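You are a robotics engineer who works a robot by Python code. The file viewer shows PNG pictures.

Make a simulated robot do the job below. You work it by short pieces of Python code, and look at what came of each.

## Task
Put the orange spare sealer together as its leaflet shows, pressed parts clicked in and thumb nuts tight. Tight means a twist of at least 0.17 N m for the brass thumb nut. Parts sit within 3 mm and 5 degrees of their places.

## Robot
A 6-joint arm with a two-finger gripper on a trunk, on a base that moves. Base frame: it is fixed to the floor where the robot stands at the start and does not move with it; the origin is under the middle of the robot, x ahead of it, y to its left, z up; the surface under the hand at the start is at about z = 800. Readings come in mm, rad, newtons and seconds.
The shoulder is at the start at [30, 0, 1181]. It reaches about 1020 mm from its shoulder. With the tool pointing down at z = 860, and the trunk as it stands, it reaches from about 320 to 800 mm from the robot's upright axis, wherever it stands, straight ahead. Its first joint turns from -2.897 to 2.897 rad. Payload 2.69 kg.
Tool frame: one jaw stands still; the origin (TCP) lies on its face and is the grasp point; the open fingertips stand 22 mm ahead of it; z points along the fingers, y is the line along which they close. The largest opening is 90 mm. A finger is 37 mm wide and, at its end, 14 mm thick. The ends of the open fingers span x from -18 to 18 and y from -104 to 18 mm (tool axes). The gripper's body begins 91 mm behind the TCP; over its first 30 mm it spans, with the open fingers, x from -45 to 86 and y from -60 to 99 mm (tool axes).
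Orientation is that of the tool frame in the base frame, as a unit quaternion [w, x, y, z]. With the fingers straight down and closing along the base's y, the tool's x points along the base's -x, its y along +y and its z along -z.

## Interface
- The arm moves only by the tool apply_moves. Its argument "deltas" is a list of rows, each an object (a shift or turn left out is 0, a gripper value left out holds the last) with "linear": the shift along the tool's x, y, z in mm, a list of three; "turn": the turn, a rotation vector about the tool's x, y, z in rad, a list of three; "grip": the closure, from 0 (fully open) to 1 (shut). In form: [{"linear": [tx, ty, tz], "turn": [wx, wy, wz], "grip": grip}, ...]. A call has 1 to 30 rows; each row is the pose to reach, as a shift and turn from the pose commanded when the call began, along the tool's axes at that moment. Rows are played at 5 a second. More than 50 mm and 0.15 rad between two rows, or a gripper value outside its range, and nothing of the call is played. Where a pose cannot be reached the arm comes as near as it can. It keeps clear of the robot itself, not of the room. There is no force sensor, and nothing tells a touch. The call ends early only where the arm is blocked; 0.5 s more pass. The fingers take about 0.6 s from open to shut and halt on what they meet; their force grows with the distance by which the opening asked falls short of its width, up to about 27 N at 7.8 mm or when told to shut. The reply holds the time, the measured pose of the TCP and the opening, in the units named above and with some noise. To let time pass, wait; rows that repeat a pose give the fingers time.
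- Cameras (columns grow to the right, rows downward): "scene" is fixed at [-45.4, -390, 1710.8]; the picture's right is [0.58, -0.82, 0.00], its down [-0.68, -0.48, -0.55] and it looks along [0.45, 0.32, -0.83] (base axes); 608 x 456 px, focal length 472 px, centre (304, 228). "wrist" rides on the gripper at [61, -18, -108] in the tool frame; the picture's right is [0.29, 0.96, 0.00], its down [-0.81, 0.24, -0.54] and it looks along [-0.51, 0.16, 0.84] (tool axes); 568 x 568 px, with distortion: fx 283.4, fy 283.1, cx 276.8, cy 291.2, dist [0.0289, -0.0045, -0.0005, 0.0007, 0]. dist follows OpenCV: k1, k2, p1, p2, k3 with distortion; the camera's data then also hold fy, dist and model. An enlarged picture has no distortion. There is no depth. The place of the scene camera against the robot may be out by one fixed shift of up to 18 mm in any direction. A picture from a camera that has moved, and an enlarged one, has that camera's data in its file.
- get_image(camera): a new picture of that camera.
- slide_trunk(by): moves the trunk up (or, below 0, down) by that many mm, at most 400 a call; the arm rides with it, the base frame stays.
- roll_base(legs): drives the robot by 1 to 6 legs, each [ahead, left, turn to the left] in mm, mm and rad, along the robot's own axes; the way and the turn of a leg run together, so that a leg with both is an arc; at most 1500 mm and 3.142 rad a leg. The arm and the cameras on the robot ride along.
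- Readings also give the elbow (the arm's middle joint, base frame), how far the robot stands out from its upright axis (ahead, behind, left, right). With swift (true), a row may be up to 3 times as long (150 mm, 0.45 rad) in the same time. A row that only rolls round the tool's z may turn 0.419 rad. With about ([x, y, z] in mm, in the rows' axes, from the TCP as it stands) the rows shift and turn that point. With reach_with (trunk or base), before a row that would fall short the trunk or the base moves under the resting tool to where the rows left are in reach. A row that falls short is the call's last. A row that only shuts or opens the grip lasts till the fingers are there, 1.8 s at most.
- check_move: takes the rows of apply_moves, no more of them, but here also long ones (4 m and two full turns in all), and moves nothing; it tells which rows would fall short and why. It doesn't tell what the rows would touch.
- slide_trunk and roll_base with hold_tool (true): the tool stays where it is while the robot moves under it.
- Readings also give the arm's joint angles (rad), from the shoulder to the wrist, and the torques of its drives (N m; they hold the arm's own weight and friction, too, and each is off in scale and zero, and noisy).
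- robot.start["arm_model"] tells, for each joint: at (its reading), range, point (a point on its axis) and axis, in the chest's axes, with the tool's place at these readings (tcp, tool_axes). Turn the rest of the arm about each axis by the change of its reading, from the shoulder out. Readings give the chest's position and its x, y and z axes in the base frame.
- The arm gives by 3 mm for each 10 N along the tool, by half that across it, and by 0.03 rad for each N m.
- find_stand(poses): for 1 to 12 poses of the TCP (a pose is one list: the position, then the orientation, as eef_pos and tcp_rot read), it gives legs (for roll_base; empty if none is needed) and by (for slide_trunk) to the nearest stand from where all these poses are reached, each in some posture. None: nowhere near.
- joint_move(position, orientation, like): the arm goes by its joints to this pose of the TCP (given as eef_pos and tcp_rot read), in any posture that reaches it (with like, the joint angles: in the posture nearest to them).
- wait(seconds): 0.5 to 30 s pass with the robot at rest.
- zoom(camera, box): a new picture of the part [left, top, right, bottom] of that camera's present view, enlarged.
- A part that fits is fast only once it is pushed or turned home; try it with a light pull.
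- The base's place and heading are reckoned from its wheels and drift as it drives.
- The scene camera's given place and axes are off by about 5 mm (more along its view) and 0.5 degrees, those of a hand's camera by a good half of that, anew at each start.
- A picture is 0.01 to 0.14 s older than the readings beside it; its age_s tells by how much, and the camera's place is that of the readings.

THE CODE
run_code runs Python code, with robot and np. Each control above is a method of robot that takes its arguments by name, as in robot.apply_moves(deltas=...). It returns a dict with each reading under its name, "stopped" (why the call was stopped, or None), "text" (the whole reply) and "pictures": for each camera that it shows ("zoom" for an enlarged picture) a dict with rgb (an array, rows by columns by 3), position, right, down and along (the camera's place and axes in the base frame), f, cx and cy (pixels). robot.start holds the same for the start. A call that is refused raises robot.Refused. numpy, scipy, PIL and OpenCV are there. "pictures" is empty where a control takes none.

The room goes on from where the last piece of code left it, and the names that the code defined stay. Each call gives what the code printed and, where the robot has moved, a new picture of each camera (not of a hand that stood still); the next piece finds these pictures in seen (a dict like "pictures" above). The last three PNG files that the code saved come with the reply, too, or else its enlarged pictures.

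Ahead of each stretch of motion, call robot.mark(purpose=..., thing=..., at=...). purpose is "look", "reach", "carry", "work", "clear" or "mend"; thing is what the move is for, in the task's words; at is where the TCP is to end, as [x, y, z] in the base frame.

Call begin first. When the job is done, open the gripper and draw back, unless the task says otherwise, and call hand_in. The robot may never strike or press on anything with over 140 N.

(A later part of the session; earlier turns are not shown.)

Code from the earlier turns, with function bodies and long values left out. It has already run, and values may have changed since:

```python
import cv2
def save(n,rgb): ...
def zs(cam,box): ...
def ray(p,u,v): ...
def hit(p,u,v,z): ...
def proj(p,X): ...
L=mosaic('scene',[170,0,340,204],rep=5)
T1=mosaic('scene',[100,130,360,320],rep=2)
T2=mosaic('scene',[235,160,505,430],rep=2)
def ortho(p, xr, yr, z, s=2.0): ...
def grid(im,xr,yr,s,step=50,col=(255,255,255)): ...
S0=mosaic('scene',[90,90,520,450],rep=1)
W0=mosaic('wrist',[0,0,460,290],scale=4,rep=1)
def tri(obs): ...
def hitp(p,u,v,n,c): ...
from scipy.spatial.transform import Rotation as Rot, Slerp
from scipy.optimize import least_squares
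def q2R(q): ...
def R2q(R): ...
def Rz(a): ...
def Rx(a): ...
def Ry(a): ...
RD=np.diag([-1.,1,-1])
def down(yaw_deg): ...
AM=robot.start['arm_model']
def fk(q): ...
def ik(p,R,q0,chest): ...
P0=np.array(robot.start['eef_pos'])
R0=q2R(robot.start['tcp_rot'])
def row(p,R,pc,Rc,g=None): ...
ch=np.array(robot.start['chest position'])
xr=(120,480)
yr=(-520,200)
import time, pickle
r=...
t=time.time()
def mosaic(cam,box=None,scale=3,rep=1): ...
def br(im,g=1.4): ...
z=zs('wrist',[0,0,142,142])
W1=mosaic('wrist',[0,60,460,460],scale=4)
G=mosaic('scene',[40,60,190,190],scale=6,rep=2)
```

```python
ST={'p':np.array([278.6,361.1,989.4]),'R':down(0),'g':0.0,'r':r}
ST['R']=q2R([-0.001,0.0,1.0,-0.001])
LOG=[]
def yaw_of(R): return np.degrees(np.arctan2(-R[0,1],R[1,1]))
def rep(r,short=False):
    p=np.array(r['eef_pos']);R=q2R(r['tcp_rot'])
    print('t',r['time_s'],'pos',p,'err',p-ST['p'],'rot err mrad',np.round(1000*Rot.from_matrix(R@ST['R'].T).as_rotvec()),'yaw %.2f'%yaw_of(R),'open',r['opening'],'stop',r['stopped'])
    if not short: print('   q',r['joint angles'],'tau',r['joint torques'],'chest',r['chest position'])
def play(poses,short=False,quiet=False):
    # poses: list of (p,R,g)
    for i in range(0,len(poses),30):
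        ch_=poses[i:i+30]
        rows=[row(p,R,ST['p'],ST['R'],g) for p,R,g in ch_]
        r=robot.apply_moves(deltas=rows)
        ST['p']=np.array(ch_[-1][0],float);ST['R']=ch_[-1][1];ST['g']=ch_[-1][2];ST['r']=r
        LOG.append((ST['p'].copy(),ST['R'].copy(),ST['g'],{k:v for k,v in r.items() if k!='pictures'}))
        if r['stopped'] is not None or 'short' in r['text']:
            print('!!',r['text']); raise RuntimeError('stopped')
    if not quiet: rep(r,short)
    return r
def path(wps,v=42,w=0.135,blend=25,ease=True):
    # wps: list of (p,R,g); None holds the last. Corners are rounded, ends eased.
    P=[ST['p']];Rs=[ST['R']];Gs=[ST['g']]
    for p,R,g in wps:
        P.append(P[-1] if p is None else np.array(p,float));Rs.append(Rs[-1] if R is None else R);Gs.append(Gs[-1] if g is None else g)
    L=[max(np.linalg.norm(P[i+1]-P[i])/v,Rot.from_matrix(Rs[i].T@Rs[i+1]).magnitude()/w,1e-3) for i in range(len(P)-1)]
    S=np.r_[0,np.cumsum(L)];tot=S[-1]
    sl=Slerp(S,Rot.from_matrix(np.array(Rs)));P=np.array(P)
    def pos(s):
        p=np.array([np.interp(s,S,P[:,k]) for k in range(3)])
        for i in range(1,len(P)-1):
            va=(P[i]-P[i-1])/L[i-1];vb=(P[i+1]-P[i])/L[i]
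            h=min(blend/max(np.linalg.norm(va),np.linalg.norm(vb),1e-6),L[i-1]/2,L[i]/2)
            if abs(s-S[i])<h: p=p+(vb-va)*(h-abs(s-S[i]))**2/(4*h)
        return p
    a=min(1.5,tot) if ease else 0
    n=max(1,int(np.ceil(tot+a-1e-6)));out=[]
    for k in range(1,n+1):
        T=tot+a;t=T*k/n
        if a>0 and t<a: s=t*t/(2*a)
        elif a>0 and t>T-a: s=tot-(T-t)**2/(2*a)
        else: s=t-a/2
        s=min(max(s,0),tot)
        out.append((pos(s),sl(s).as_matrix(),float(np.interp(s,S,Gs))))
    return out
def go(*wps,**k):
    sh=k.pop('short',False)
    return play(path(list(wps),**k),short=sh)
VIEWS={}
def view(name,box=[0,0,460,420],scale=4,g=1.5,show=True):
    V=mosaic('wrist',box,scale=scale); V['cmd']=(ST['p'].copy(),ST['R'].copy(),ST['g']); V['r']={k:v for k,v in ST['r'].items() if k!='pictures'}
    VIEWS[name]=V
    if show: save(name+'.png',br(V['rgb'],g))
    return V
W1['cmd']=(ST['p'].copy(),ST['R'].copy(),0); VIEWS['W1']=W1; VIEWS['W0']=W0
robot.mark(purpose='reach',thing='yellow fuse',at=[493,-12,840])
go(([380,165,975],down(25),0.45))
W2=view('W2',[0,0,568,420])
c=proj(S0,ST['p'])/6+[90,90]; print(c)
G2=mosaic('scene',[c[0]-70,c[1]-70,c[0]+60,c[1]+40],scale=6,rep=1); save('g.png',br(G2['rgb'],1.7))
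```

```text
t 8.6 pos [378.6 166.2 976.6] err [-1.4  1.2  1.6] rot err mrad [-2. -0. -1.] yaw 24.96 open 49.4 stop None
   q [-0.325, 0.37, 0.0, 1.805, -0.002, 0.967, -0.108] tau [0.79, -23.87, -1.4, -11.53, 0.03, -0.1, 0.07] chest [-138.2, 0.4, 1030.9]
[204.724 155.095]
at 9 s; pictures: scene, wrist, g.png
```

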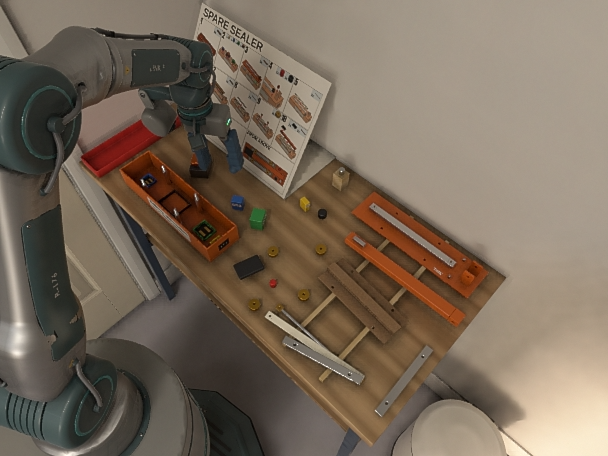

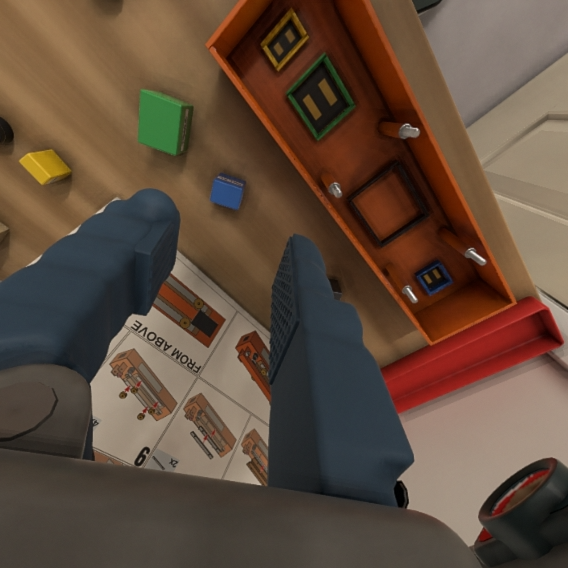

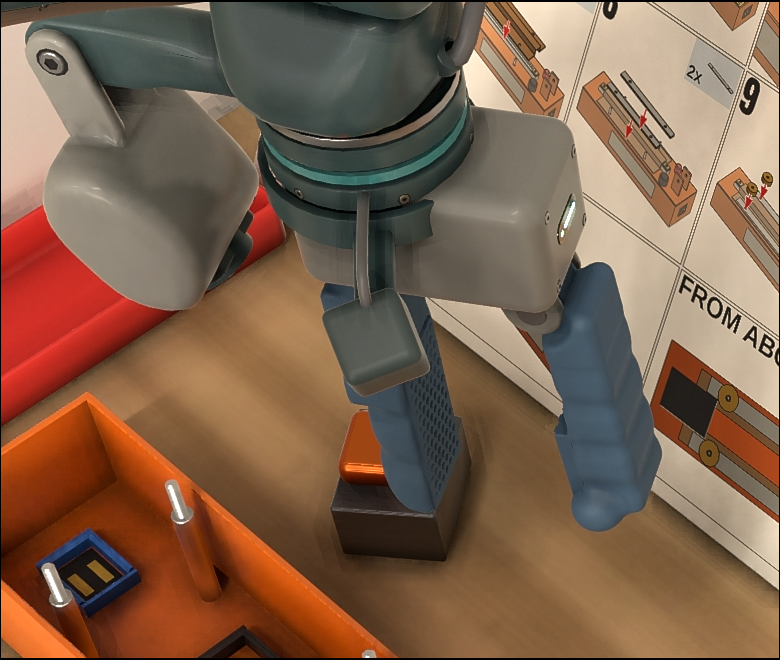

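View /workdir/runs/start0/W2.png

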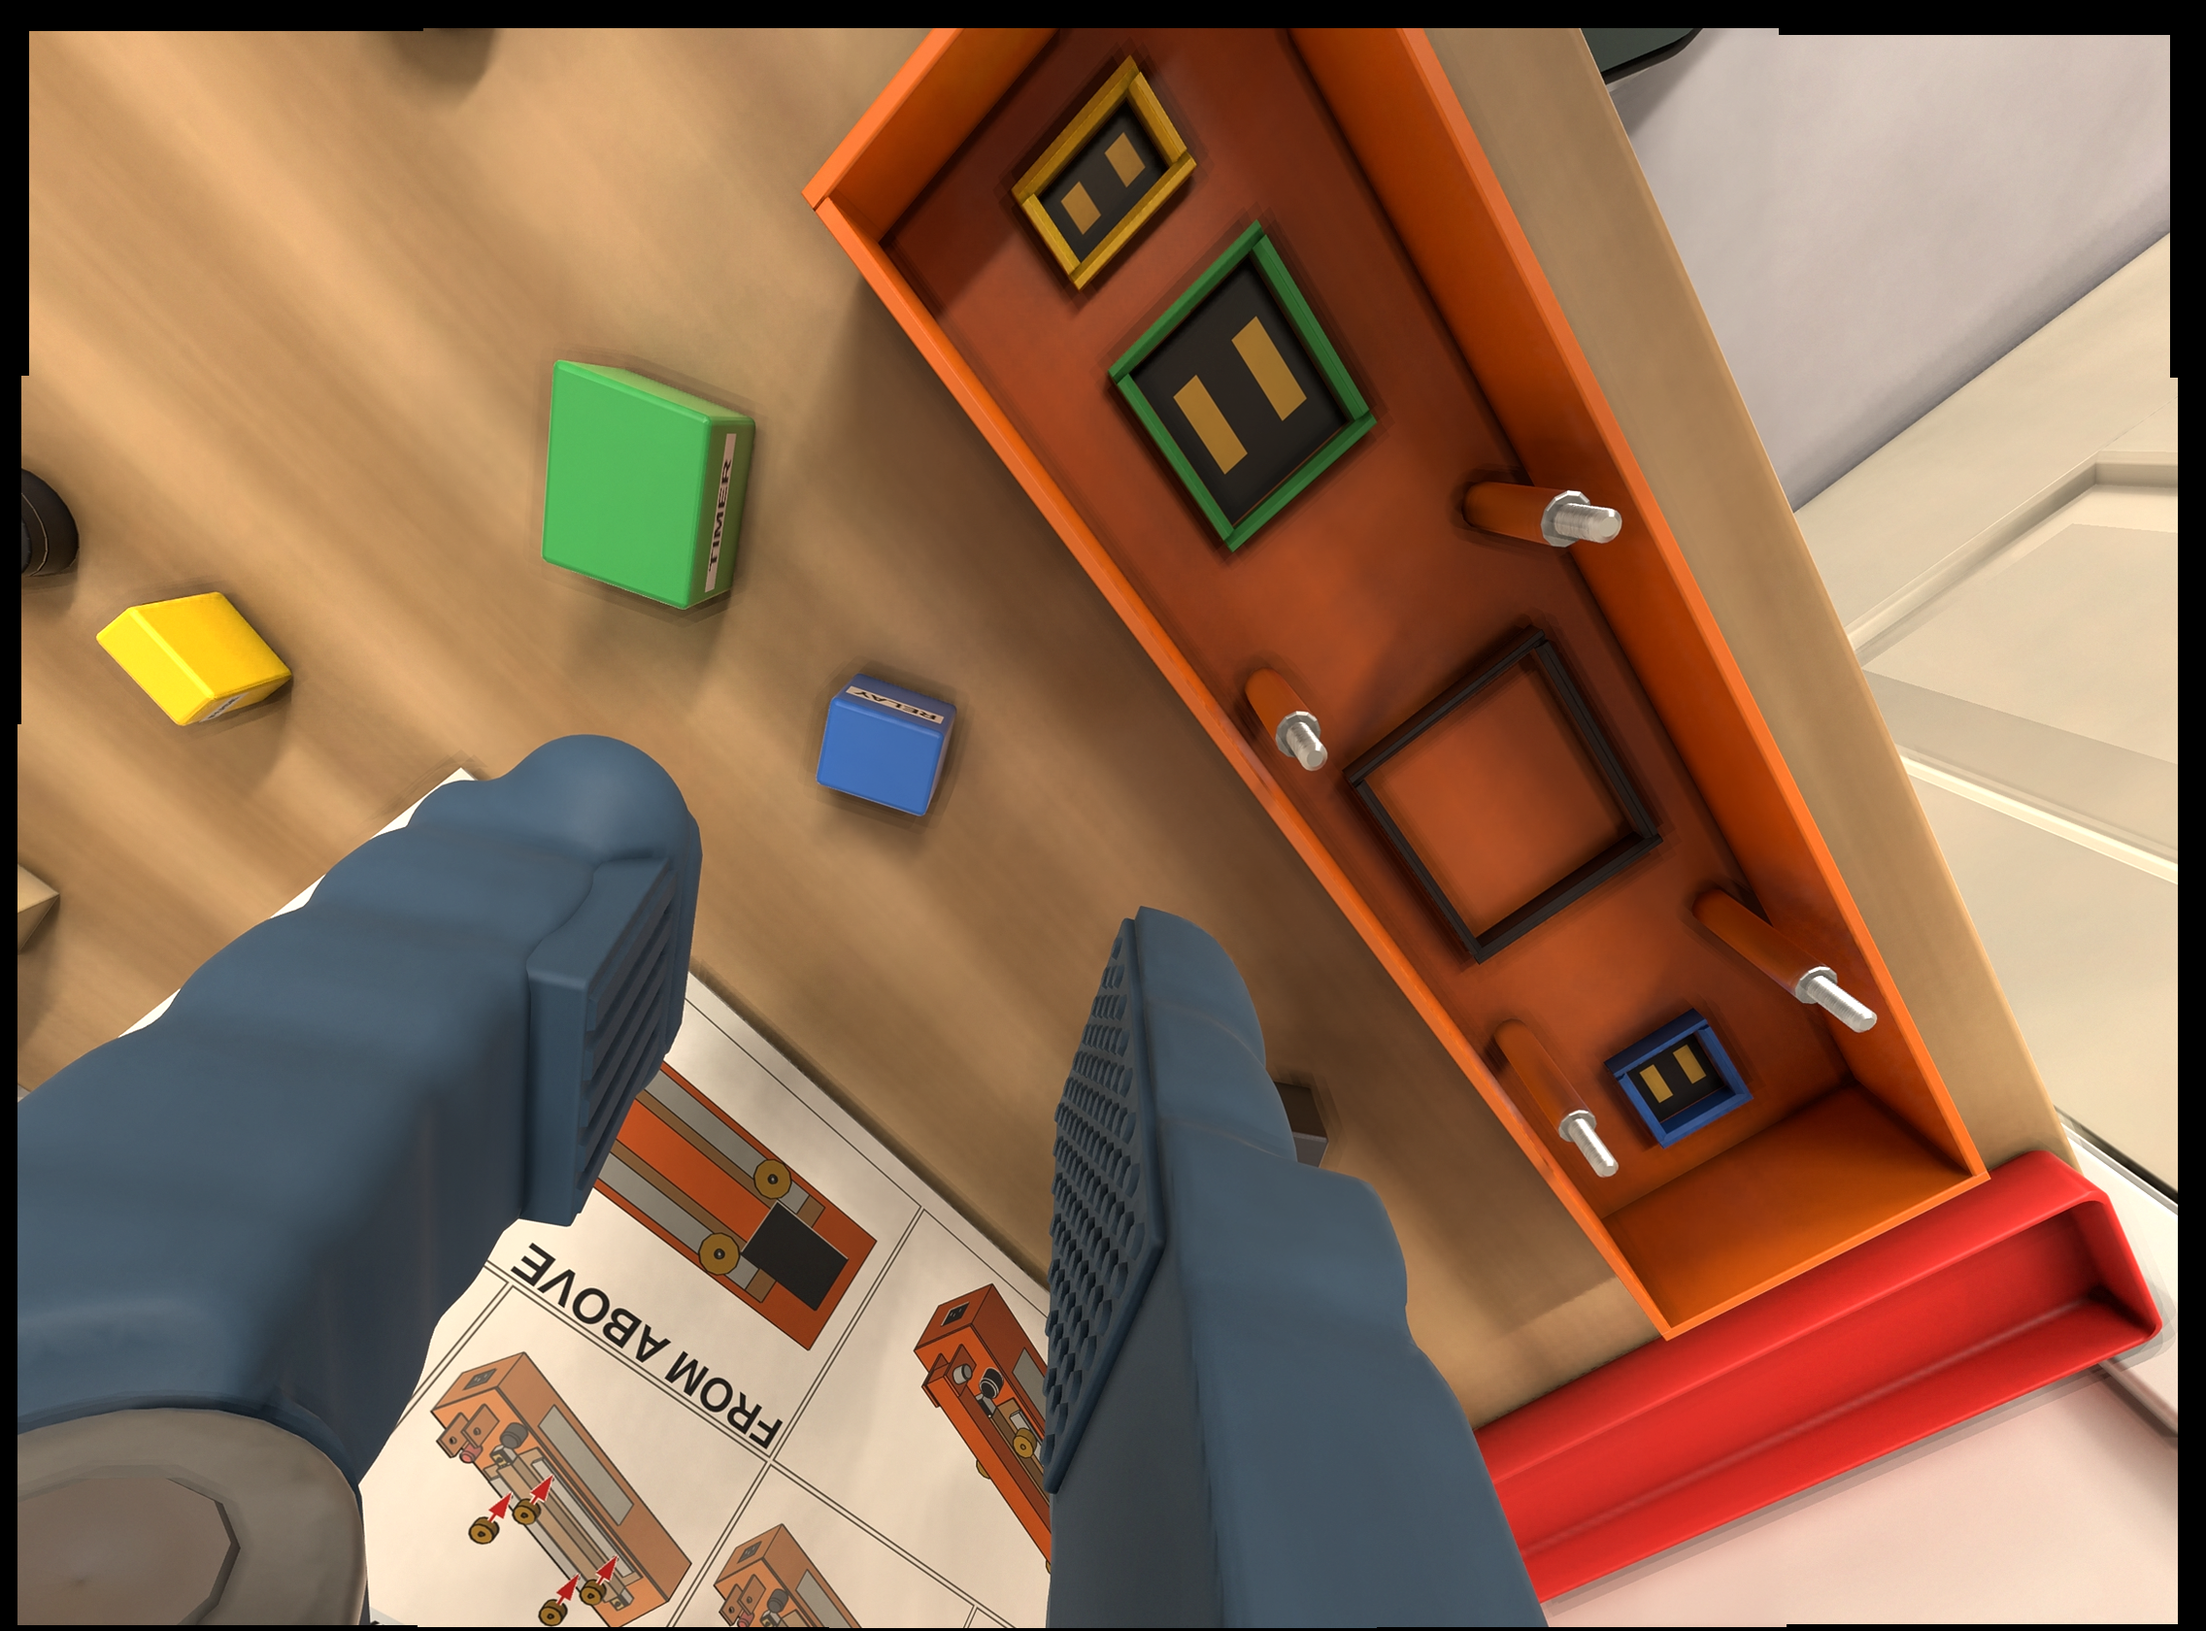

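```python
k=2272/2234
VIEWS['S0']=S0;VIEWS['T1']=T1;VIEWS['T2']=T2
OBS={}
def add(vn,d,k=1.0,sub=0):
    V=VIEWS[vn]
    if sub: g=V['rgb'][...,0].astype(np.float32)
    for n,uv in d.items():
        uv=np.array(uv,float)*k
        if sub:
            c=cv2.cornerSubPix(g,np.float32([[uv]]),(sub,sub),(-1,-1),(3,40,0.01))[0,0]
            if np.linalg.norm(c-uv)<5: uv=c.astype(float)
        OBS.setdefault(n,{})[vn]=uv
# pad corners: F/N pad, then corner (u sign, v sign)
add('W2',{'gF+-':(1213,380),'gF--':(1263,458),'gF-+':(1241,480),'gF++':(1188,402),'gN+-':(1272,321),'gN--':(1323,404),'gN-+':(1299,426),'gN++':(1247,345),
 'yF+-':(1094,184),'yF--':(1115,215),'yF-+':(1096,237),'yF++':(1074,204),'yN+-':(1138,135),'yN--':(1160,167),'yN-+':(1140,189),'yN++':(1119,157),
 'bF+-':(1676,1078),'bF--':(1694,1107),'bF-+':(1679,1116),'bF++':(1661,1087),'bN+-':(1710,1060),'bN--':(1728,1088),'bN-+':(1713,1097),'bN++':(1694,1068)},k,4)
add('W2',{'rimFR':(812,193),'rimFL':(1689,1357),'rimNL':(2015,1193),'sNR':(1629,531),'sFR':(1331,767),'sNL':(1889,1036),'sFL':(1628,1182),'leafc':(467,778)},k)
add('W1',{'gF+-':(123,340),'gF--':(209,378),'gF-+':(208,404),'gF++':(123,366),'gN+-':(123,272),'gN--':(212,311),'gN++':(123,300),
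 'bF+-':(992,710),'bF--':(1039,730),'bF-+':(1035,742),'bF++':(988,721),'bN+-':(1006,678),'bN--':(1054,699),'bN-+':(1049,711),'bN++':(1002,690)},1,4)
add('W1',{'rimNL':(1236,696),'sNR':(203,342),'sNL':(857,626),'sFL':(776,858)})
add('W0',{'bF+-':(1145,371),'bF--':(1181,387),'bF-+':(1174,405),'bF++':(1137,389),'bN+-':(1158,335),'bN--':(1195,351),'bN-+':(1187,370),'bN++':(1150,353)},1,4)
add('W0',{'rimFL':(1221,577),'rimNL':(1367,257),'sFL':(992,396),'sNL':(1075,135),'sFR':(538,151),'leafc':(217,584)})
add('T1',{'gF-+':(637,578),'gF++':(666,603),'gF+-':(651,615),'gF--':(622,590),'gN-+':(607,602),'gN++':(636,628),'gN+-':(621,640),'gN--':(592,614)},1,3)
add('T1',{'rimFL':(292,123),'rimNL':(117,237),'rimFR':(821,573),'rimNR':(641,716),'sFL':(376,214),'sNL':(252,297),'sFR':(573,384),'sNR':(449,476),'leafc':(1108,413)})
for n,o in OBS.items():
    w=[(VIEWS[v],*uv) for v,uv in o.items() if v[0]=='W']
    a=[(VIEWS[v],*uv) for v,uv in o.items()]
    if len(a)>1: print(n,list(o),*(tri(w) if len(w)>1 else ('','')),'| all',*tri(a))
# nominal hand-eye
for n in ['W0','W1','W2']:
    V=VIEWS[n]; print(n,V['position'])
p=robot.start['pictures']['wrist']; Rt=q2R(robot.start['tcp_rot']); print(Rt.T@(p['position']-P0), (Rt.T@np.array([p['right'],p['down'],p['along']]).T).T)
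p=W2; Rt=q2R(W2['r']['tcp_rot']); print(Rt.T@(p['position']-W2['r']['eef_pos']), (Rt.T@np.array([p['right'],p['down'],p['along']]).T).T)
```

```text
gF+- ['W2', 'W1', 'T1'] [307.604 135.352 808.937] [0.6 0.6] | all [308.499 132.024 801.937] [3.9  1.91 2.96]
gF-- ['W2', 'W1', 'T1'] [310.082 153.273 809.113] [0.6 0.6] | all [310.845 150.041 801.328] [4.2  2.35 3.33]
gF-+ ['W2', 'W1', 'T1'] [315.946 152.462 809.114] [0.59 0.59] | all [317.065 149.398 802.091] [4.04 1.86 3.17]
gF++ ['W2', 'W1', 'T1'] [313.467 134.523 808.913] [0.58 0.58] | all [314.479 131.211 801.928] [3.85 1.91 2.91]
gN+- ['W2', 'W1', 'T1'] [292.712 137.442 809.079] [0.61 0.61] | all [293.342 134.148 802.26 ] [3.94 1.78 3.03]
gN-- ['W2', 'W1', 'T1'] [295.182 155.338 809.227] [0.62 0.62] | all [295.706 152.046 801.464] [4.37 2.21 3.46]
gN-+ ['W2', 'T1']   | all [301.739 153.065 798.085] [3.28 3.28]
gN++ ['W2', 'W1', 'T1'] [298.748 136.576 809.016] [0.59 0.59] | all [299.471 133.286 802.148] [3.9  1.83 2.98]
bF+- ['W2', 'W1', 'W0'] [335.752 346.514 809.13 ] [1.05 0.31 0.89] | all [335.752 346.514 809.13 ] [1.05 0.31 0.89]
bF-- ['W2', 'W1', 'W0'] [337.574 359.471 809.226] [1.09 0.31 0.94] | all [337.574 359.471 809.226] [1.09 0.31 0.94]
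bF-+ ['W2', 'W1', 'W0'] [341.641 358.821 809.318] [1.06 0.28 0.93] | all [341.641 358.821 809.318] [1.06 0.28 0.93]
bF++ ['W2', 'W1', 'W0'] [340.34  346.229 808.53 ] [1.52 0.54 1.6 ] | all [340.34  346.229 808.53 ] [1.52 0.54 1.6 ]
bN+- ['W2', 'W1', 'W0'] [325.892 348.075 809.008] [0.98 0.22 0.86] | all [325.892 348.075 809.008] [0.98 0.22 0.86]
bN-- ['W2', 'W1', 'W0'] [327.432 360.824 809.993] [0.96 0.92 0.22] | all [327.432 360.824 809.993] [0.96 0.92 0.22]
bN-+ ['W2', 'W1', 'W0'] [331.803 360.224 809.353] [1.09 0.29 0.94] | all [331.803 360.224 809.353] [1.09 0.29 0.94]
bN++ ['W2', 'W1', 'W0'] [330.369 347.419 808.821] [1.42 0.43 1.5 ] | all [330.369 347.419 808.821] [1.42 0.43 1.5 ]
rimFR ['W2', 'T1']   | all [338.178  65.941 846.63 ] [2.29 2.29]
rimFL ['W2', 'W0', 'T1'] [380.623 385.069 858.427] [1.02 1.02] | all [381.628 383.935 854.514] [4.17 1.42 5.18]
rimNL ['W2', 'W1', 'W0', 'T1'] [297.407 396.37  858.886] [0.98 0.14 0.96] | all [298.072 395.792 855.442] [3.62 1.23 1.18 5.42]
sNR ['W2', 'W1', 'T1'] [282.739 197.77  877.183] [0.56 0.56] | all [283.439 194.896 871.824] [4.75 1.3  4.48]
sFR ['W2', 'W0', 'T1'] [340.129 189.908 875.86 ] [0.58 0.58] | all [340.964 187.746 869.106] [4.33 0.88 4.11]
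sNL ['W2', 'W1', 'W0', 'T1'] [299.521 315.917 877.195] [0.63 0.22 0.61] | all [300.176 314.768 873.234] [3.85 0.97 1.33 5.14]
sFL ['W2', 'W1', 'W0', 'T1'] [356.674 308.318 876.109] [0.95 0.72 0.96] | all [357.998 307.103 871.946] [4.01 1.47 1.7  5.31]
leafc ['W2', 'W0', 'T1'] [487.184  55.635 802.661] [0.7 0.7] | all [491.677  50.466 792.294] [3.08 2.11 1.46]
W0 [ 359.3  343.2 1245.8]
W1 [ 219.1  343.2 1097.5]
W2 [ 331.6  124.2 1083.9]
[  61.979  -18.54  -108.039] [[ 0.289  0.957  0.001]
 [-0.807  0.244 -0.537]
 [-0.514  0.154  0.844]]
[  60.379  -18.455 -107.238] [[ 0.29   0.957 -0.   ]
 [-0.809  0.245 -0.534]
 [-0.511  0.155  0.846]]
at 9 s; pictures: none, as the robot has not moved
```

```python
F=mosaic('wrist',[250,220,345,400],scale=6,rep=2); F['cmd']=W2['cmd']
c=proj(S0,ST['p'])/6+[90,90]
G3=mosaic('scene',[c[0]-25,c[1]-45,c[0]+50,c[1]+25],scale=6,rep=4)
def crop(V,box,s=1,g=1.5,ticks=50):
    l,t,r,b=[int(v) for v in box]
    im=br(V['rgb'][max(t,0):b,max(l,0):r],g); l=max(l,0);t=max(t,0)
    if s!=1: im=cv2.resize(im,None,fx=s,fy=s,interpolation=cv2.INTER_CUBIC)
    return im
def hcat(ims):
    h=max(i.shape[0] for i in ims)
    return np.hstack([np.pad(i,((0,h-i.shape[0]),(0,0),(0,0))) for i in ims])
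def vcat(ims):
    w=max(i.shape[1] for i in ims)
    return np.vstack([np.pad(i,((0,0),(0,w-i.shape[1]),(0,0))) for i in ims])
print(F['rgb'].shape,G3['rgb'].shape)
save('a.png',hcat([br(F['rgb'],2.2),crop(G3,[0,0,450,420],2.5,2.2)]))
```

```text
(1080, 570, 3) (420, 450, 3)
at 9 s; pictures: a.png
```

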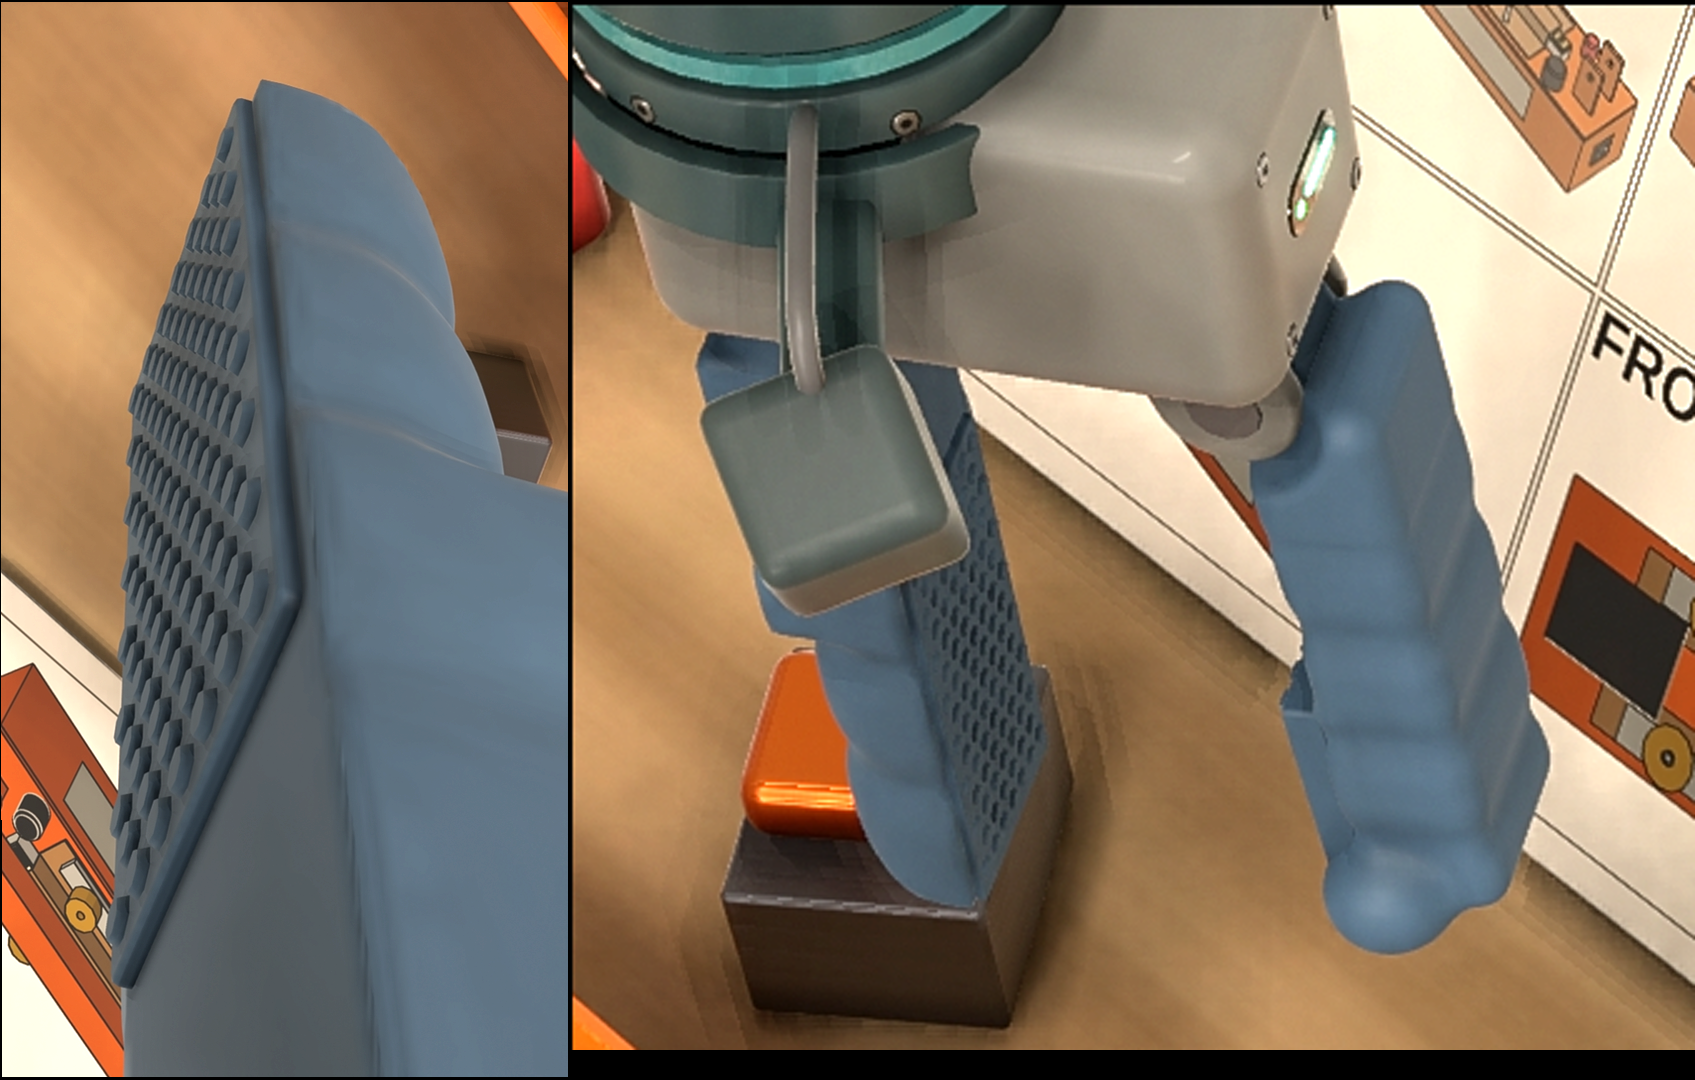

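```python
def orthn(M):
    U,_,V=np.linalg.svd(M); return U@V
HE_R0=orthn(np.array([[0.2895,0.957,0],[-0.808,0.2445,-0.5355],[-0.5125,0.155,0.845]])).T  # cam axes in tool
HE_t0=np.array([61.2,-18.4,-107.8])
def camR(V): return orthn(np.array([V['right'],V['down'],V['along']]).T)
def tool_from_cam(V):
    R=camR(V)@HE_R0.T; return np.array(V['position'])-R@HE_t0,R
def rv(v): return Rot.from_rotvec(np.asarray(v,float)).as_matrix()
def pj(V,o,R,X):
    d=(np.asarray(X,float)-o)@R
    return np.stack([d[...,0]/d[...,2]*V['f']+V['cx'],d[...,1]/d[...,2]*V['f']+V['cy']],-1)
G0={k:S0[k] for k in ['position','right','down','along']}; G0.update(f=472.5*6,cx=(304-90)*6,cy=228*6)
SC_o0=np.array(S0['position']);SC_R0=camR(S0)
PADOBS=[('F',F,None,{'A':(236,101),'C':(286,600),'D':(113,982),'B':(129,405)}),
 ('G',G0,'W0',{'C':(186,174),'D':(254,129),'B':(314,306),'A':(248.5,353)}),
 ('G',G,'W1',{'A':(372,555),'B':(438,500),'C':(303,418)}),
 ('G',G3,'W2',{'A':((988-570)/2.5,903/2.5),'B':((1047-570)/2.5,738/2.5),'D':((968-570)/2.5,412/2.5)})]
CAL={'he':np.zeros(6),'sc':np.zeros(6),'pad':np.array([15,-44,0.5]),'vc':{},'X':{}}
def toolpose(vn,c=None):
    p,R=tool_from_cam(VIEWS[vn]); c=CAL['vc'].get(vn,np.zeros(6)) if c is None else c
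    return p+c[:3],rv(c[3:]/1000)@R
def he(h=None):
    h=CAL['he'] if h is None else h
    return HE_t0+h[:3],rv(h[3:]/1000)@HE_R0
def scp(s=None):
    s=CAL['sc'] if s is None else s
    return SC_o0+s[:3],rv(s[3:]/1000)@SC_R0
def isw(vn): return VIEWS[vn]['f']>0 and np.linalg.norm(np.array(VIEWS[vn]['position'])-SC_o0)>1
def campose(vn,h=None,s=None,c=None):
    if not isw(vn): return scp(s)
    p,R=toolpose(vn,c);t,Rh=he(h); return p+R@t,R@Rh
def BA(verbose=True):
    names=[n for n,o in OBS.items() if len(o)>1]
    wv=sorted({v for n in names for v in OBS[n] if isw(v)})
    for n in names:
        if n not in CAL['X']: CAL['X'][n]=tri([(cal(v),*uv) for v,uv in OBS[n].items()])[0]
    x0=np.r_[CAL['he'],CAL['sc'],CAL['pad'],np.concatenate([CAL['vc'].get(v,np.zeros(6)) for v in wv]),np.concatenate([CAL['X'][n] for n in names])]
    byv={}
    for i,n in enumerate(names):
        for v,uv in OBS[n].items(): byv.setdefault(v,[]).append((i,uv,1.0 if n[0] in 'gyb' and n[1] in 'FN' else 2.0))
    byv={v:(np.array([a[0] for a in l]),np.array([a[1] for a in l]),np.array([a[2] for a in l])) for v,l in byv.items()}
    def f(x,det=False):
        h,s,pad=x[:6],x[6:12],x[12:15];vc={v:x[15+6*i:21+6*i] for i,v in enumerate(wv)};X=x[15+6*len(wv):].reshape(-1,3)
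        res=[h/np.array([2.5,2.5,2.5,5,5,5]),s/np.array([12,12,12,9,9,9]),[(pad[2]-0.5)/0.3]]
        for v in wv: res.append(vc[v]/(np.array([4,4,0.7,1,1,4]) if v=='W0' else np.array([.6,.6,.6,1,1,1])))
        for v,(ii,uv,sg) in byv.items():
            o,R=campose(v,h,s,vc.get(v)); e=pj(VIEWS[v],o,R,X[ii])-uv; res.append((e/sg[:,None]).ravel())
            if det: print(v,len(ii),'rms px',np.sqrt((e**2).mean()).round(2),[(names[i],*ee.round(1)) for i,ee in zip(ii,e) if np.abs(ee).max()>4])
        PC={'A':[pad[0],pad[2],21.7],'B':[-pad[0],pad[2],21.7],'C':[pad[0],pad[2],pad[1]],'D':[-pad[0],pad[2],pad[1]]}
        for kind,V,vn,d in PADOBS:
            Xp=np.array([PC[k] for k in d]);uv=np.array(list(d.values()))
            if kind=='F': t,Rh=he(h); e=pj(V,t,Rh,Xp)-uv; res.append(e.ravel()/np.repeat([8 if k=='B' else 4 for k in d],2))
            else:
                p,R=toolpose(vn,vc[vn]);o,Rs=scp(s); e=pj(V,o,Rs,Xp@R.T+p)-uv; res.append(e.ravel()/2)
            if det: print('pad',kind,vn,e.round(1).tolist())
        return np.concatenate(res)
    s=least_squares(f,x0,loss='soft_l1',f_scale=2.0,x_scale='jac');x=s.x
    CAL['he'],CAL['sc'],CAL['pad']=x[:6],x[6:12],x[12:15]
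    for i,v in enumerate(wv): CAL['vc'][v]=x[15+6*i:21+6*i]
    for n,X in zip(names,x[15+6*len(wv):].reshape(-1,3)): CAL['X'][n]=X
    if verbose:
        f(x,True); sd=np.sqrt(np.diag(np.linalg.inv(s.jac.T@s.jac)))
        print('he',CAL['he'],'+-',sd[:6]);print('sc',CAL['sc'],'+-',sd[6:12]);print('pad',CAL['pad'])
        for v in wv: print(v,CAL['vc'][v])
def cal(vn):
    V=dict(VIEWS[vn]);o,R=campose(vn);V['position']=o;V['right'],V['down'],V['along']=R.T;return V
BA()
for n in ['gF+-','gN--','bF+-','rimFR','rimFL','rimNL','sNR','sFR','sNL','sFL','leafc']: print(n,CAL['X'][n])
```

```text
W2 24 rms px 0.55 []
W1 19 rms px 0.69 []
T1 16 rms px 1.0 []
W0 14 rms px 1.35 [('bN--', np.float64(-0.5), np.float64(4.5))]
pad F None [[-0.2, -0.1], [-2.8, -3.1], [3.3, 3.0], [4.3, -5.6]]
pad G W0 [[-1.9, 0.1], [1.5, -0.6], [-0.5, 0.7], [-1.4, -0.7]]
pad G W1 [[1.3, -1.9], [0.1, 2.7], [1.6, 0.1]]
pad G W2 [[-1.0, -2.7], [0.3, 0.3], [0.8, -0.2]]
he [ 1.639 -1.733 -1.95   1.339 -0.673  0.865] +- [0.743 0.459 1.001 2.391 3.123 2.872]
sc [-0.152  9.493  4.588 -4.492 -3.417  4.815] +- [3.859 3.674 4.472 3.647 3.696 3.42 ]
pad [ 14.916 -43.598   0.505]
W0 [-0.378 -0.399 -0.414  0.53   0.539  2.412]
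W1 [-0.133  0.069  0.347 -0.479 -0.14   0.235]
W2 [ 0.143 -0.082 -0.053  0.045 -0.482 -0.478]
gF+- [306.842 132.612 810.615]
gN-- [294.356 152.486 810.265]
bF+- [334.777 344.052 810.633]
rimFR [335.682  67.442 860.711]
rimFL [379.592 382.331 860.29 ]
rimNL [296.355 394.107 860.261]
sNR [281.925 195.109 878.466]
sFR [339.256 187.319 878.049]
sNL [298.497 313.483 878.665]
sFL [355.761 305.706 877.856]
leafc [486.411  53.105 805.061]
at 9 s; pictures: none, as the robot has not moved
```

```python
VIEWS['G3']=G3
def totool(vn,X):
    p,R=toolpose(vn); return (np.asarray(X)-p)@R
def g3(u,v): return ((u-570)/2.5,v/2.5)
for n,a,b in [('ball',(1390,888),(607,868)),('pivot',(1226,412),(83,1629)),('padtop',(1283,712),(610,1012)),('padbot',(1329,858),(684,887))]:
    X,e=tri([(cal('G3'),*g3(*a)),(cal('W2'),*b)]); print(n,totool('W2',X),e)
def toolcam(V):
    t,Rh=he();D=dict(V);D['position']=t;D['right'],D['down'],D['along']=Rh.T;return D
print('open: padtop',hitp(toolcam(W1),225,722,[1,0,0],15),'padbot',hitp(toolcam(W1),228,563,[1,0,0],15),'ball',hitp(toolcam(W1),90,560,[1,0,0],8.5))
print('mid: padtop',hitp(toolcam(W2),610,1012,[1,0,0],15),'padbot',hitp(toolcam(W2),684,887,[1,0,0],15))
for uv in [(262,80),(340,100),(410,170),(445,260),(455,325),(485,400),(503,475)]: print('fixed',hitp(toolcam(F),*uv,[1,0,0],15.5))
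for uv in [(1410,975),(1448,1090),(1450,1140),(1500,1220),(1646,1580)]: print('fixed',hitp(toolcam(W1),*uv,[1,0,0],17))
def T(**o): 
    return tri([(cal(v),*uv) for v,uv in o.items()])
print('timer top',T(W2=(562*k,364*k),T1=(999,478)),T(W2=(719*k,424*k),T1=(897,540)),T(W2=(697*k,618*k),T1=(920,465)),T(W2=(548*k,567*k),T1=(999,478)))
print('relay top',T(W2=(843*k,706*k),T1=(853,440)),T(W2=(953*k,740*k),T1=(786,428)),T(W2=(936*k,827*k),T1=(799,390)),T(W2=(826*k,794*k),T1=(864,400)))
print('fuse top',T(W2=(97*k,645*k),T1=(1259,438)),T(W2=(186*k,736*k),T1=(1227,399)),T(W2=(218*k,703*k),T1=(1201,411)),T(W2=(133*k,614*k),T1=(1234,450)))
print('fuse bottom',T(W2=(297*k,686*k),T1=(1201,452)),T(W2=(222*k,599*k),T1=(1234,491)))
print('timer bottom',T(W2=(766*k,428*k),T1=(902,592)),'relay bottom',T(W2=(970*k,711*k),T1=(793,473)),T(W2=(866*k,682*k),T1=(857,486)))
```

```text
ball [ 12.316 -59.539   8.451] [1.03 1.03]
pivot [ 12.393 -48.345 -80.827] [0.43 0.43]
padtop [ 12.941 -48.244 -24.081] [0.22 0.22]
padbot [ 13.307 -51.04    4.302] [0.07 0.07]
open: padtop [ 15.    -71.363 -34.034] padbot [ 15.    -86.736  -8.5  ] ball [   8.5   -103.343   -2.024]
mid: padtop [ 15.    -47.115 -27.215] padbot [ 15.    -49.984   0.546]
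fixed [15.5    2.819 26.673]
fixed [15.5   9.85 27.33]
fixed [15.5   14.729 15.936]
fixed [15.5   15.408  0.448]
fixed [15.5   14.616 -9.647]
fixed [ 15.5    15.174 -19.026]
fixed [ 15.5    14.839 -27.553]
fixed [ 17.     20.667 -29.987]
fixed [ 17.     20.039 -45.159]
fixed [ 17.     18.59  -50.946]
fixed [ 17.     20.212 -57.897]
fixed [ 17.     20.636 -80.633]
timer top (array([393.734,  43.331, 860.88 ]), array([12.96, 12.96])) (array([375.934,  67.121, 834.977]), array([0.13, 0.13])) (array([407.653,  81.681, 835.711]), array([0.18, 0.18])) (array([420.506,  54.011, 834.49 ]), array([0.8, 0.8]))
relay top (array([404.049, 113.398, 829.977]), array([0.83, 0.83])) (array([392.014, 135.665, 834.047]), array([0.09, 0.09])) (array([410.066, 144.67 , 832.211]), array([0.05, 0.05])) (array([421.381, 121.613, 831.097]), array([0.4, 0.4]))
fuse top (array([499.749, -12.615, 827.584]), array([0.32, 0.32])) (array([506.802,   8.131, 828.131]), array([0.34, 0.34])) (array([494.109,  11.843, 830.353]), array([0.84, 0.84])) (array([488.342,  -8.529, 828.348]), array([0.14, 0.14]))
fuse bottom (array([495.156,  12.505, 802.063]), array([0.56, 0.56])) (array([488.683,  -8.433, 800.183]), array([0.35, 0.35]))
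timer bottom (array([375.511,  67.714, 800.006]), array([0.47, 0.47])) relay bottom (array([391.19 , 136.151, 804.796]), array([0.17, 0.17])) (array([403.304, 113.735, 800.769]), array([0.03, 0.03]))
at 9 s; pictures: none, as the robot has not moved
```

```python
X=CAL['X']
studs=np.array([X[n] for n in ['sNL','sFL','sNR','sFR']])
uax=(X['rimFR']-X['rimFL']);uax[2]=0;print('len',np.linalg.norm(uax),'wid',np.linalg.norm(X['rimFL']-X['rimNL']));uax/=np.linalg.norm(uax)
Hyaw=np.arctan2(uax[1],uax[0]);HR=Rz(Hyaw);Ho=(X['rimFR']+X['rimNL'])/2;Ho[2]=800
def H(u,v,w=0): return Ho+HR@np.array([u,v,w],float)
def toH(P): return (np.asarray(P)-Ho)@HR
print(np.degrees(Hyaw),Ho); print(toH(studs))
for c in 'gyb':
    pts=np.array([hit(cal('W2'),*OBS[n]['W2'],810.5) for n in OBS if n[0]==c and n[1] in 'FN']); print(c,toH(pts.mean(0)))
print('green rim',toH(T(W2=(1249*k,559*k),W1=(245,463),T1=(627,539))[0]),toH(T(W2=(1122*k,377*k),W1=(43,382),T1=(701,606))[0]),toH(T(W2=(1394*k,427*k),T1=(554,600))[0]),toH(T(W2=(1275*k,223*k),W1=(37,208),T1=(627,668))[0]))
print('blue rim',toH(T(W2=(1686*k,1162*k),W1=(1057,785),W0=(1193,442))[0]),toH(T(W2=(1776*k,1111*k),W1=(1095,699),W0=(1232,345))[0]))
print('black rim',toH(T(W2=(1497*k,976*k),W1=(735,696),W0=(926,343))[0]),toH(T(W2=(1360*k,782*k),W1=(485,595),W0=(726,236))[0]),toH(T(W2=(1685*k,851*k),W0=(988,142))[0]))
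print('yellow rim',[toH(hit(cal('W2'),a*k,b*k,817)) for a,b in [(1145,56),(1211,166),(1092,294),(1024,194)]])
print('inner rim',toH(hit(cal('W2'),835*k,200*k,860.3)),toH(hit(cal('W2'),1691*k,1345*k,860.3)),toH(hit(cal('W2'),2001*k,1190*k,860.3)))
print('floor corner',toH(T(W2=(892*k,246*k),T1=(835,655))[0]),toH(hit(cal('W2'),892*k,246*k,810)))
print('collar',toH(T(W2=(1594*k,525*k),W1=(266,332),T1=(458,503))[0]),toH(T(W2=(1842*k,998*k),W1=(871,602),T1=(263,325))[0]))
# outer profile of the moving finger: scene view, corner edges
Vt=cal('G3');p,R=toolpose('W2');Vt['position']=(Vt['position']-p)@R
for a in ['right','down','along']: Vt[a]=Vt[a]@R
for uv in [(1345,445),(1410,570),(1440,680),(1470,780),(1500,870)]: print('near outer edge',hitp(Vt,*g3(*uv),[1,0,0],15))
for uv in [(1420,290),(1470,480),(1520,660),(1548,760)]: print('far outer edge',hitp(Vt,*g3(*uv),[1,0,0],-15))
```

```text
len 317.93632649912524 wid 84.0657791937719
-97.9383752662532 [316.019 230.775 800.   ]
[[-79.496 -28.777  78.665]
 [-79.702  29.013  77.856]
 [ 40.033 -28.841  78.466]
 [ 39.83   29.016  78.049]]
g [89.483 -0.056 10.5  ]
y [134.203  -0.024  10.5  ]
b [-121.515    0.014   10.5  ]
green rim [68.145 18.072 16.695] [111.045  18.447  15.87 ] [ 68.174 -18.583  14.265] [111.338 -18.492  15.139]
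blue rim [-137.896   13.311   17.365] [-137.22   -13.591   18.035]
black rim [-51.52   25.346  17.583] [12.174 25.845 16.001] [-51.658 -26.009  17.759]
yellow rim [array([143.834, -14.393,  17.   ]), array([124.489, -14.366,  17.   ]), array([124.322,  14.365,  17.   ]), array([143.771,  14.417,  17.   ])]
inner rim [156.204  39.833  60.3  ] [-155.208   39.784   60.3  ] [-156.099  -39.629   60.3  ]
floor corner [157.444  40.619   3.963] [155.588  38.727  10.   ]
collar [ 39.791 -29.177  61.413] [-79.321 -28.824  61.83 ]
near outer edge [ 15.    -64.791 -80.131]
near outer edge [ 15.    -70.682 -58.442]
near outer edge [ 15.    -72.263 -37.861]
near outer edge [ 15.    -74.139 -18.562]
near outer edge [ 15.    -76.315  -0.718]
far outer edge [-15.    -66.242 -78.437]
far outer edge [-15.    -68.994 -44.062]
far outer edge [-15.    -72.144  -9.558]
far outer edge [-15.    -74.01   10.515]
at 9 s; pictures: none, as the robot has not moved
```

```python
Ft=toolcam(F)
for a,b in [((455,325),(848,740)),((503,475),(817,645)),((262,80),(975,905))]:
    print(tri([(Ft,*a),(Vt,*g3(*b))]))
for uv in [(930,898),(890,870),(862,825),(848,770),(820,680),(770,630),(757,580),(698,370)]: print([hitp(Vt,*g3(*uv),[1,0,0],x) for x in (13,17)])
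from scipy.ndimage import map_coordinates, gaussian_filter
def seg(a,b,n=12,m=0.12):
    t=np.linspace(m,1-m,n)[:,None]; return np.array(a,float)*(1-t)+np.array(b,float)*t
def circ(c,r,n=24,a0=0,a1=360,R=np.eye(3)):
    t=np.radians(np.linspace(a0,a1,n,endpoint=(a1-a0)<360)); return np.array(c,float)+(np.stack([r*np.cos(t),r*np.sin(t),0*t],-1))@R.T
def smooth(V):
    if '_s' not in V: V['_s']=np.sqrt(cv2.GaussianBlur(V['rgb'].astype(np.float32),(0,0),1.0)+6)
    return V['_s']
def fingermask(V):
    if '_m' not in V:
        im=cv2.GaussianBlur(V['rgb'].astype(np.float32),(0,0),2);r,g,b=im[...,0],im[...,1],im[...,2]
        m=((b>r*1.25+2)&(g>r*1.1)&(b<g*1.42+3)&(b>g*1.08))|(im.sum(-1)<3)
        m=cv2.morphologyEx(m.astype(np.uint8),cv2.MORPH_OPEN,np.ones((7,7),np.uint8))
        V['_m']=cv2.dilate(m,np.ones((9,9),np.uint8))
    return V['_m']
def findedge(V,uv,rad):
    tg=np.gradient(uv,axis=0);tg/=np.linalg.norm(tg,axis=1,keepdims=True)+1e-9;nr=np.stack([-tg[:,1],tg[:,0]],1)
    s=np.arange(-rad-1,rad+1.01,0.5);im=smooth(V)
    prof=0
    for d in (-1.5,0,1.5):
        P=uv[:,None]+nr[:,None]*s[None,:,None]+tg[:,None]*d
        prof=prof+cv2.remap(im,P[...,0].astype(np.float32),P[...,1].astype(np.float32),cv2.INTER_LINEAR)/3
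    g=np.linalg.norm(prof[:,2:]-prof[:,:-2],axis=-1);ss=s[1:-1]
    i=np.clip(np.argmax(g*np.exp(-0.5*(ss/(rad*0.9))**2),1),1,len(ss)-2);a=np.arange(len(uv))
    for _ in range(2): i=np.clip(i+(g[a,i+1]>g[a,i])*1-(g[a,i-1]>g[a,i])*1,1,len(ss)-2)
    den=g[a,i-1]-2*g[a,i]+g[a,i+1];off=ss[i]+0.25*np.where(den<0,(g[a,i-1]-g[a,i+1])/np.minimum(den,-1e-9),0).clip(-2,2)
    h,w=im.shape[:2];ok=(g[a,i]>0.12)&(uv[:,0]>4)&(uv[:,1]>4)&(uv[:,0]<w-4)&(uv[:,1]<h-4)
    ii=np.clip(uv.round().astype(int),0,[w-1,h-1]); ok&=fingermask(V)[ii[:,1],ii[:,0]]==0
    return uv+nr*off[:,None],nr,ok
def efit(model,par,free,views,rads=(10,6,4,3),prior=None,verbose=True):
    # model(par,V)-> list of point arrays (in the frame of the view's camera data)
    par=dict(par);p0=dict(par)
    for rad in rads:
        tg=[]
        for V in views:
            smooth(V);fingermask(V)
            cs=model(par,V); tg.append([findedge(V,proj(V,c),rad) for c in cs])
        keys=[getattr(model,'last',None)]
        def f(x):
            q=dict(par);q.update(zip(free,x));q['_vis']=par;res=[]
            for V,t in zip(views,tg):
                for c,(uv,nr,ok) in zip(model(q,V),t): res.append((((proj(V,c)-uv)*nr).sum(1))[ok])
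            if prior: res.append(np.array([(q[k]-p0[k])/s_ for k,s_ in prior.items()]))
            return np.concatenate(res)
        s=least_squares(f,[par[k] for k in free],loss='cauchy',f_scale=max(0.7,rad/5),x_scale='jac')
        par.update(zip(free,map(float,s.x)))
    if verbose: print({k:round(par[k],2) for k in free},'n',len(s.fun),'med px %.2f'%np.median(np.abs(s.fun)))
    return par
def overlay(V,curves,pad=40,s=1,g=1.6,box=None,col=(0,255,255)):
    uv=np.concatenate([proj(V,c) for c in curves]);h,w=V['rgb'].shape[:2]
    if box is None: box=[max(0,uv[:,0].min()-pad),max(0,uv[:,1].min()-pad),min(w,uv[:,0].max()+pad),min(h,uv[:,1].max()+pad)]
    box=[int(b) for b in box];im=crop(V,box,s,g).copy()
    for q in (uv-box[:2]+0.5)*s-0.5:
        if np.abs(q).max()<1e4: cv2.circle(im,(int(round(q[0]*4)),int(round(q[1]*4))),5,col,-1,cv2.LINE_AA,2)
    return im
def poseR(q): return Rz(np.radians(q['yaw']))@Ry(np.radians(q.get('ry',0)))@Rx(np.radians(q.get('rx',0)))
def boxsil(q,V,rr=1.0,bottom=True):
    # silhouette edges of a rounded box; origin at the middle of its bottom
    v=q.get('_vis',q);Rv=poseR(v);cv_=(V['position']-np.array([v['x'],v['y'],v['z']]))@Rv-np.array([0,0,v['h']/2]);hv=np.array([v['a'],v['b'],v['h']])/2
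    R=poseR(q);o=np.array([q['x'],q['y'],q['z']])+R[:,2]*q['h']/2;hs=np.array([q['a'],q['b'],q['h']])/2;c=(V['position']-o)@R;out=[]
    for ax in range(3):
        i,j=[(1,2),(0,2),(0,1)][ax]
        for si in (-1,1):
            for sj in (-1,1):
                if (si*cv_[i]>hv[i])==(sj*cv_[j]>hv[j]): continue
                if not bottom and j==2 and sj<0: continue
                e=np.zeros(3);e[i]=si*(hs[i]-rr);e[j]=sj*(hs[j]-rr);d=np.zeros(3);d[ax]=1
                n=np.cross(d,c-e);n/=np.linalg.norm(n);n*=np.sign(n[i]*si+n[j]*sj);e=e+n*rr
                out.append(seg(e-d*hs[ax],e+d*hs[ax])@R.T+o)
    return out
cW2,cT1,cW0,cW1=cal('W2'),cal('T1'),cal('W0'),cal('W1')
PT={}
PT['fuse']=efit(boxsil,dict(x=497.3,y=-0.3,z=800,yaw=73,a=22,b=13,h=28),['x','y','z','yaw','a','b','h'],[cW2,cT1])
PT['timer']=efit(boxsil,dict(x=398,y=60.5,z=800,yaw=24.6,a=36,b=30,h=35),['x','y','z','yaw','a','b','h'],[cW2,cT1])
PT['relay']=efit(boxsil,dict(x=406.8,y=129,z=800,yaw=116.5,a=25,b=20,h=31),['x','y','z','yaw','a','b','h'],[cW2,cT1])
save('a.png',vcat([hcat([overlay(V,boxsil(PT[n],V),s=1.5) for n in PT]) for V in (cW2,cT1)]))
```

```text
(array([14.016, 15.552, -6.566]), array([0.13, 0.13]))
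(array([ 14.737,  15.578, -26.237]), array([0.17, 0.17]))
(array([17.15 ,  1.631, 21.409]), array([0.35, 0.35]))
[array([13.   , 10.022, 26.373]), array([17.   ,  7.849, 21.316])]
[array([13.   , 14.972, 21.473]), array([17.   , 12.765, 16.448])]
[array([13.   , 17.356, 12.486]), array([17.   , 15.134,  7.521])]
[array([13.   , 17.192,  1.035]), array([17.   , 14.971, -3.854])]
[array([ 13.   ,  17.682, -17.076]), array([ 17.   ,  15.458, -21.846])]
[array([ 13.   ,  22.992, -25.869]), array([ 17.   ,  20.732, -30.58 ])]
[array([ 13.   ,  22.839, -35.625]), array([ 17.   ,  20.581, -40.271])]
[array([ 13.   ,  22.844, -74.728]), array([ 17.   ,  20.585, -79.116])]
{'x': 497.03, 'y': -0.07, 'z': 800.5, 'yaw': 70.97, 'a': 21.63, 'b': 12.62, 'h': 29.42} n 144 med px 0.35
{'x': 397.28, 'y': 61.03, 'z': 801.18, 'yaw': 23.14, 'a': 35.46, 'b': 29.52, 'h': 34.94} n 144 med px 0.27
{'x': 406.39, 'y': 129.07, 'z': 801.66, 'yaw': 113.83, 'a': 25.54, 'b': 19.57, 'h': 31.73} n 144 med px 0.19
at 9 s; pictures: a.png
```

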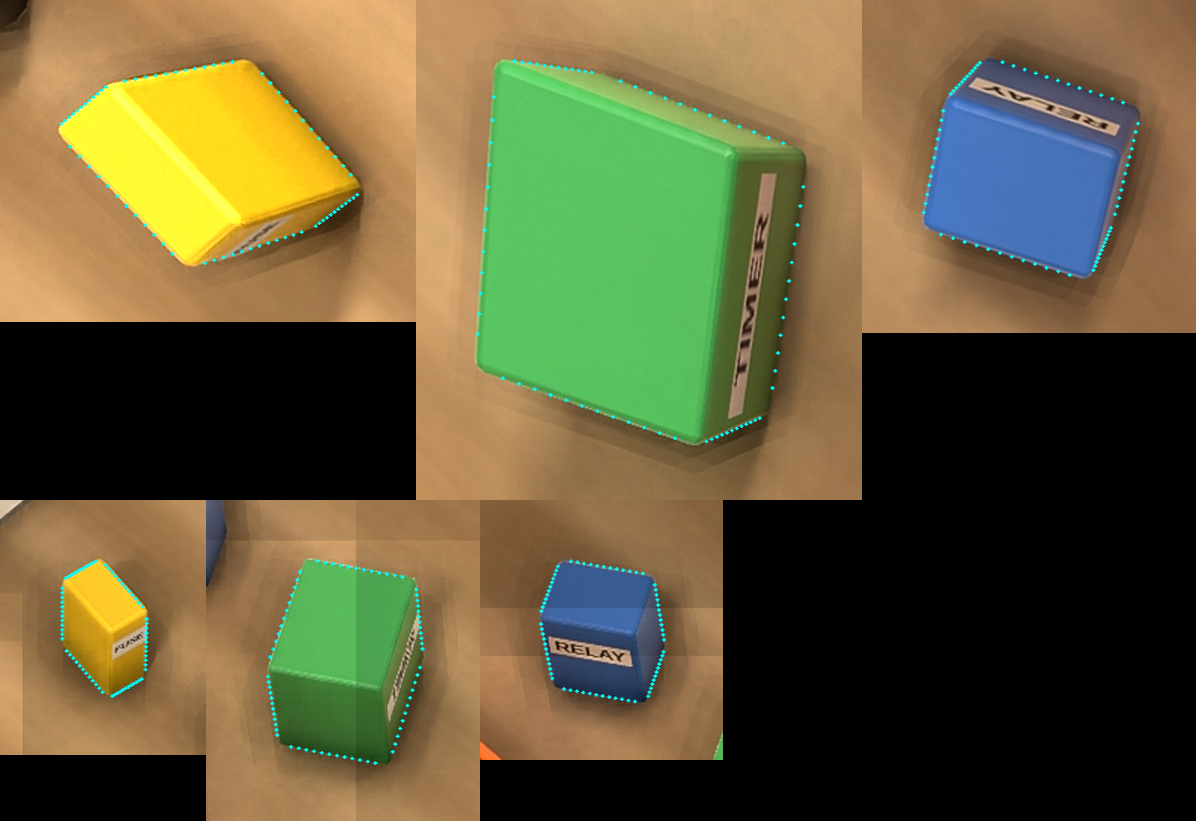

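```python
VIEWS['L']=L
lc=CAL['X']['leafc']
tr=hitp(cal('L'),970,498,uax,lc@uax); print('leaflet top right',tr, 'stand back',hit(cal('T1'),1417,165,801))
print('table back edge',hit(cal('T2'),640,15,801),hit(cal('T2'),1610,690,801))
def gw(w): return float(np.clip(1-w/90.,0,1))
TZ=800.8
f_=PT['fuse'];Rg=down(f_['yaw']);pg=np.array([f_['x'],f_['y'],TZ+9.5+22])+Rg[:,1]*(6.5+1.2)
print(pg)
go((pg+Rg[:,1]*4+[0,0,45],Rg,gw(32)))
W3=view('W3',[0,0,568,400],scale=3)
```

```text
leaflet top right [ 635.335   32.339 1062.162] stand back [674.338  27.387 801.   ]
table back edge [668.402   6.61  801.   ] [ 603.796 -456.646  801.   ]
[489.749   2.44  832.3  ]
t 11.3 pos [484.4   3.8 876.5] err [-1.568  0.055 -0.8  ] rot err mrad [ 0.  3. -0.] yaw 70.94 open 32.0 stop None
   q [-0.005, 0.663, 0.0, 1.604, 0.002, 0.876, -1.232] tau [0.84, -31.18, -1.52, -10.77, 0.02, -0.09, 0.08] chest [-137.2, -0.7, 1031.8]
at 11 s; pictures: scene, wrist, W3.png
```

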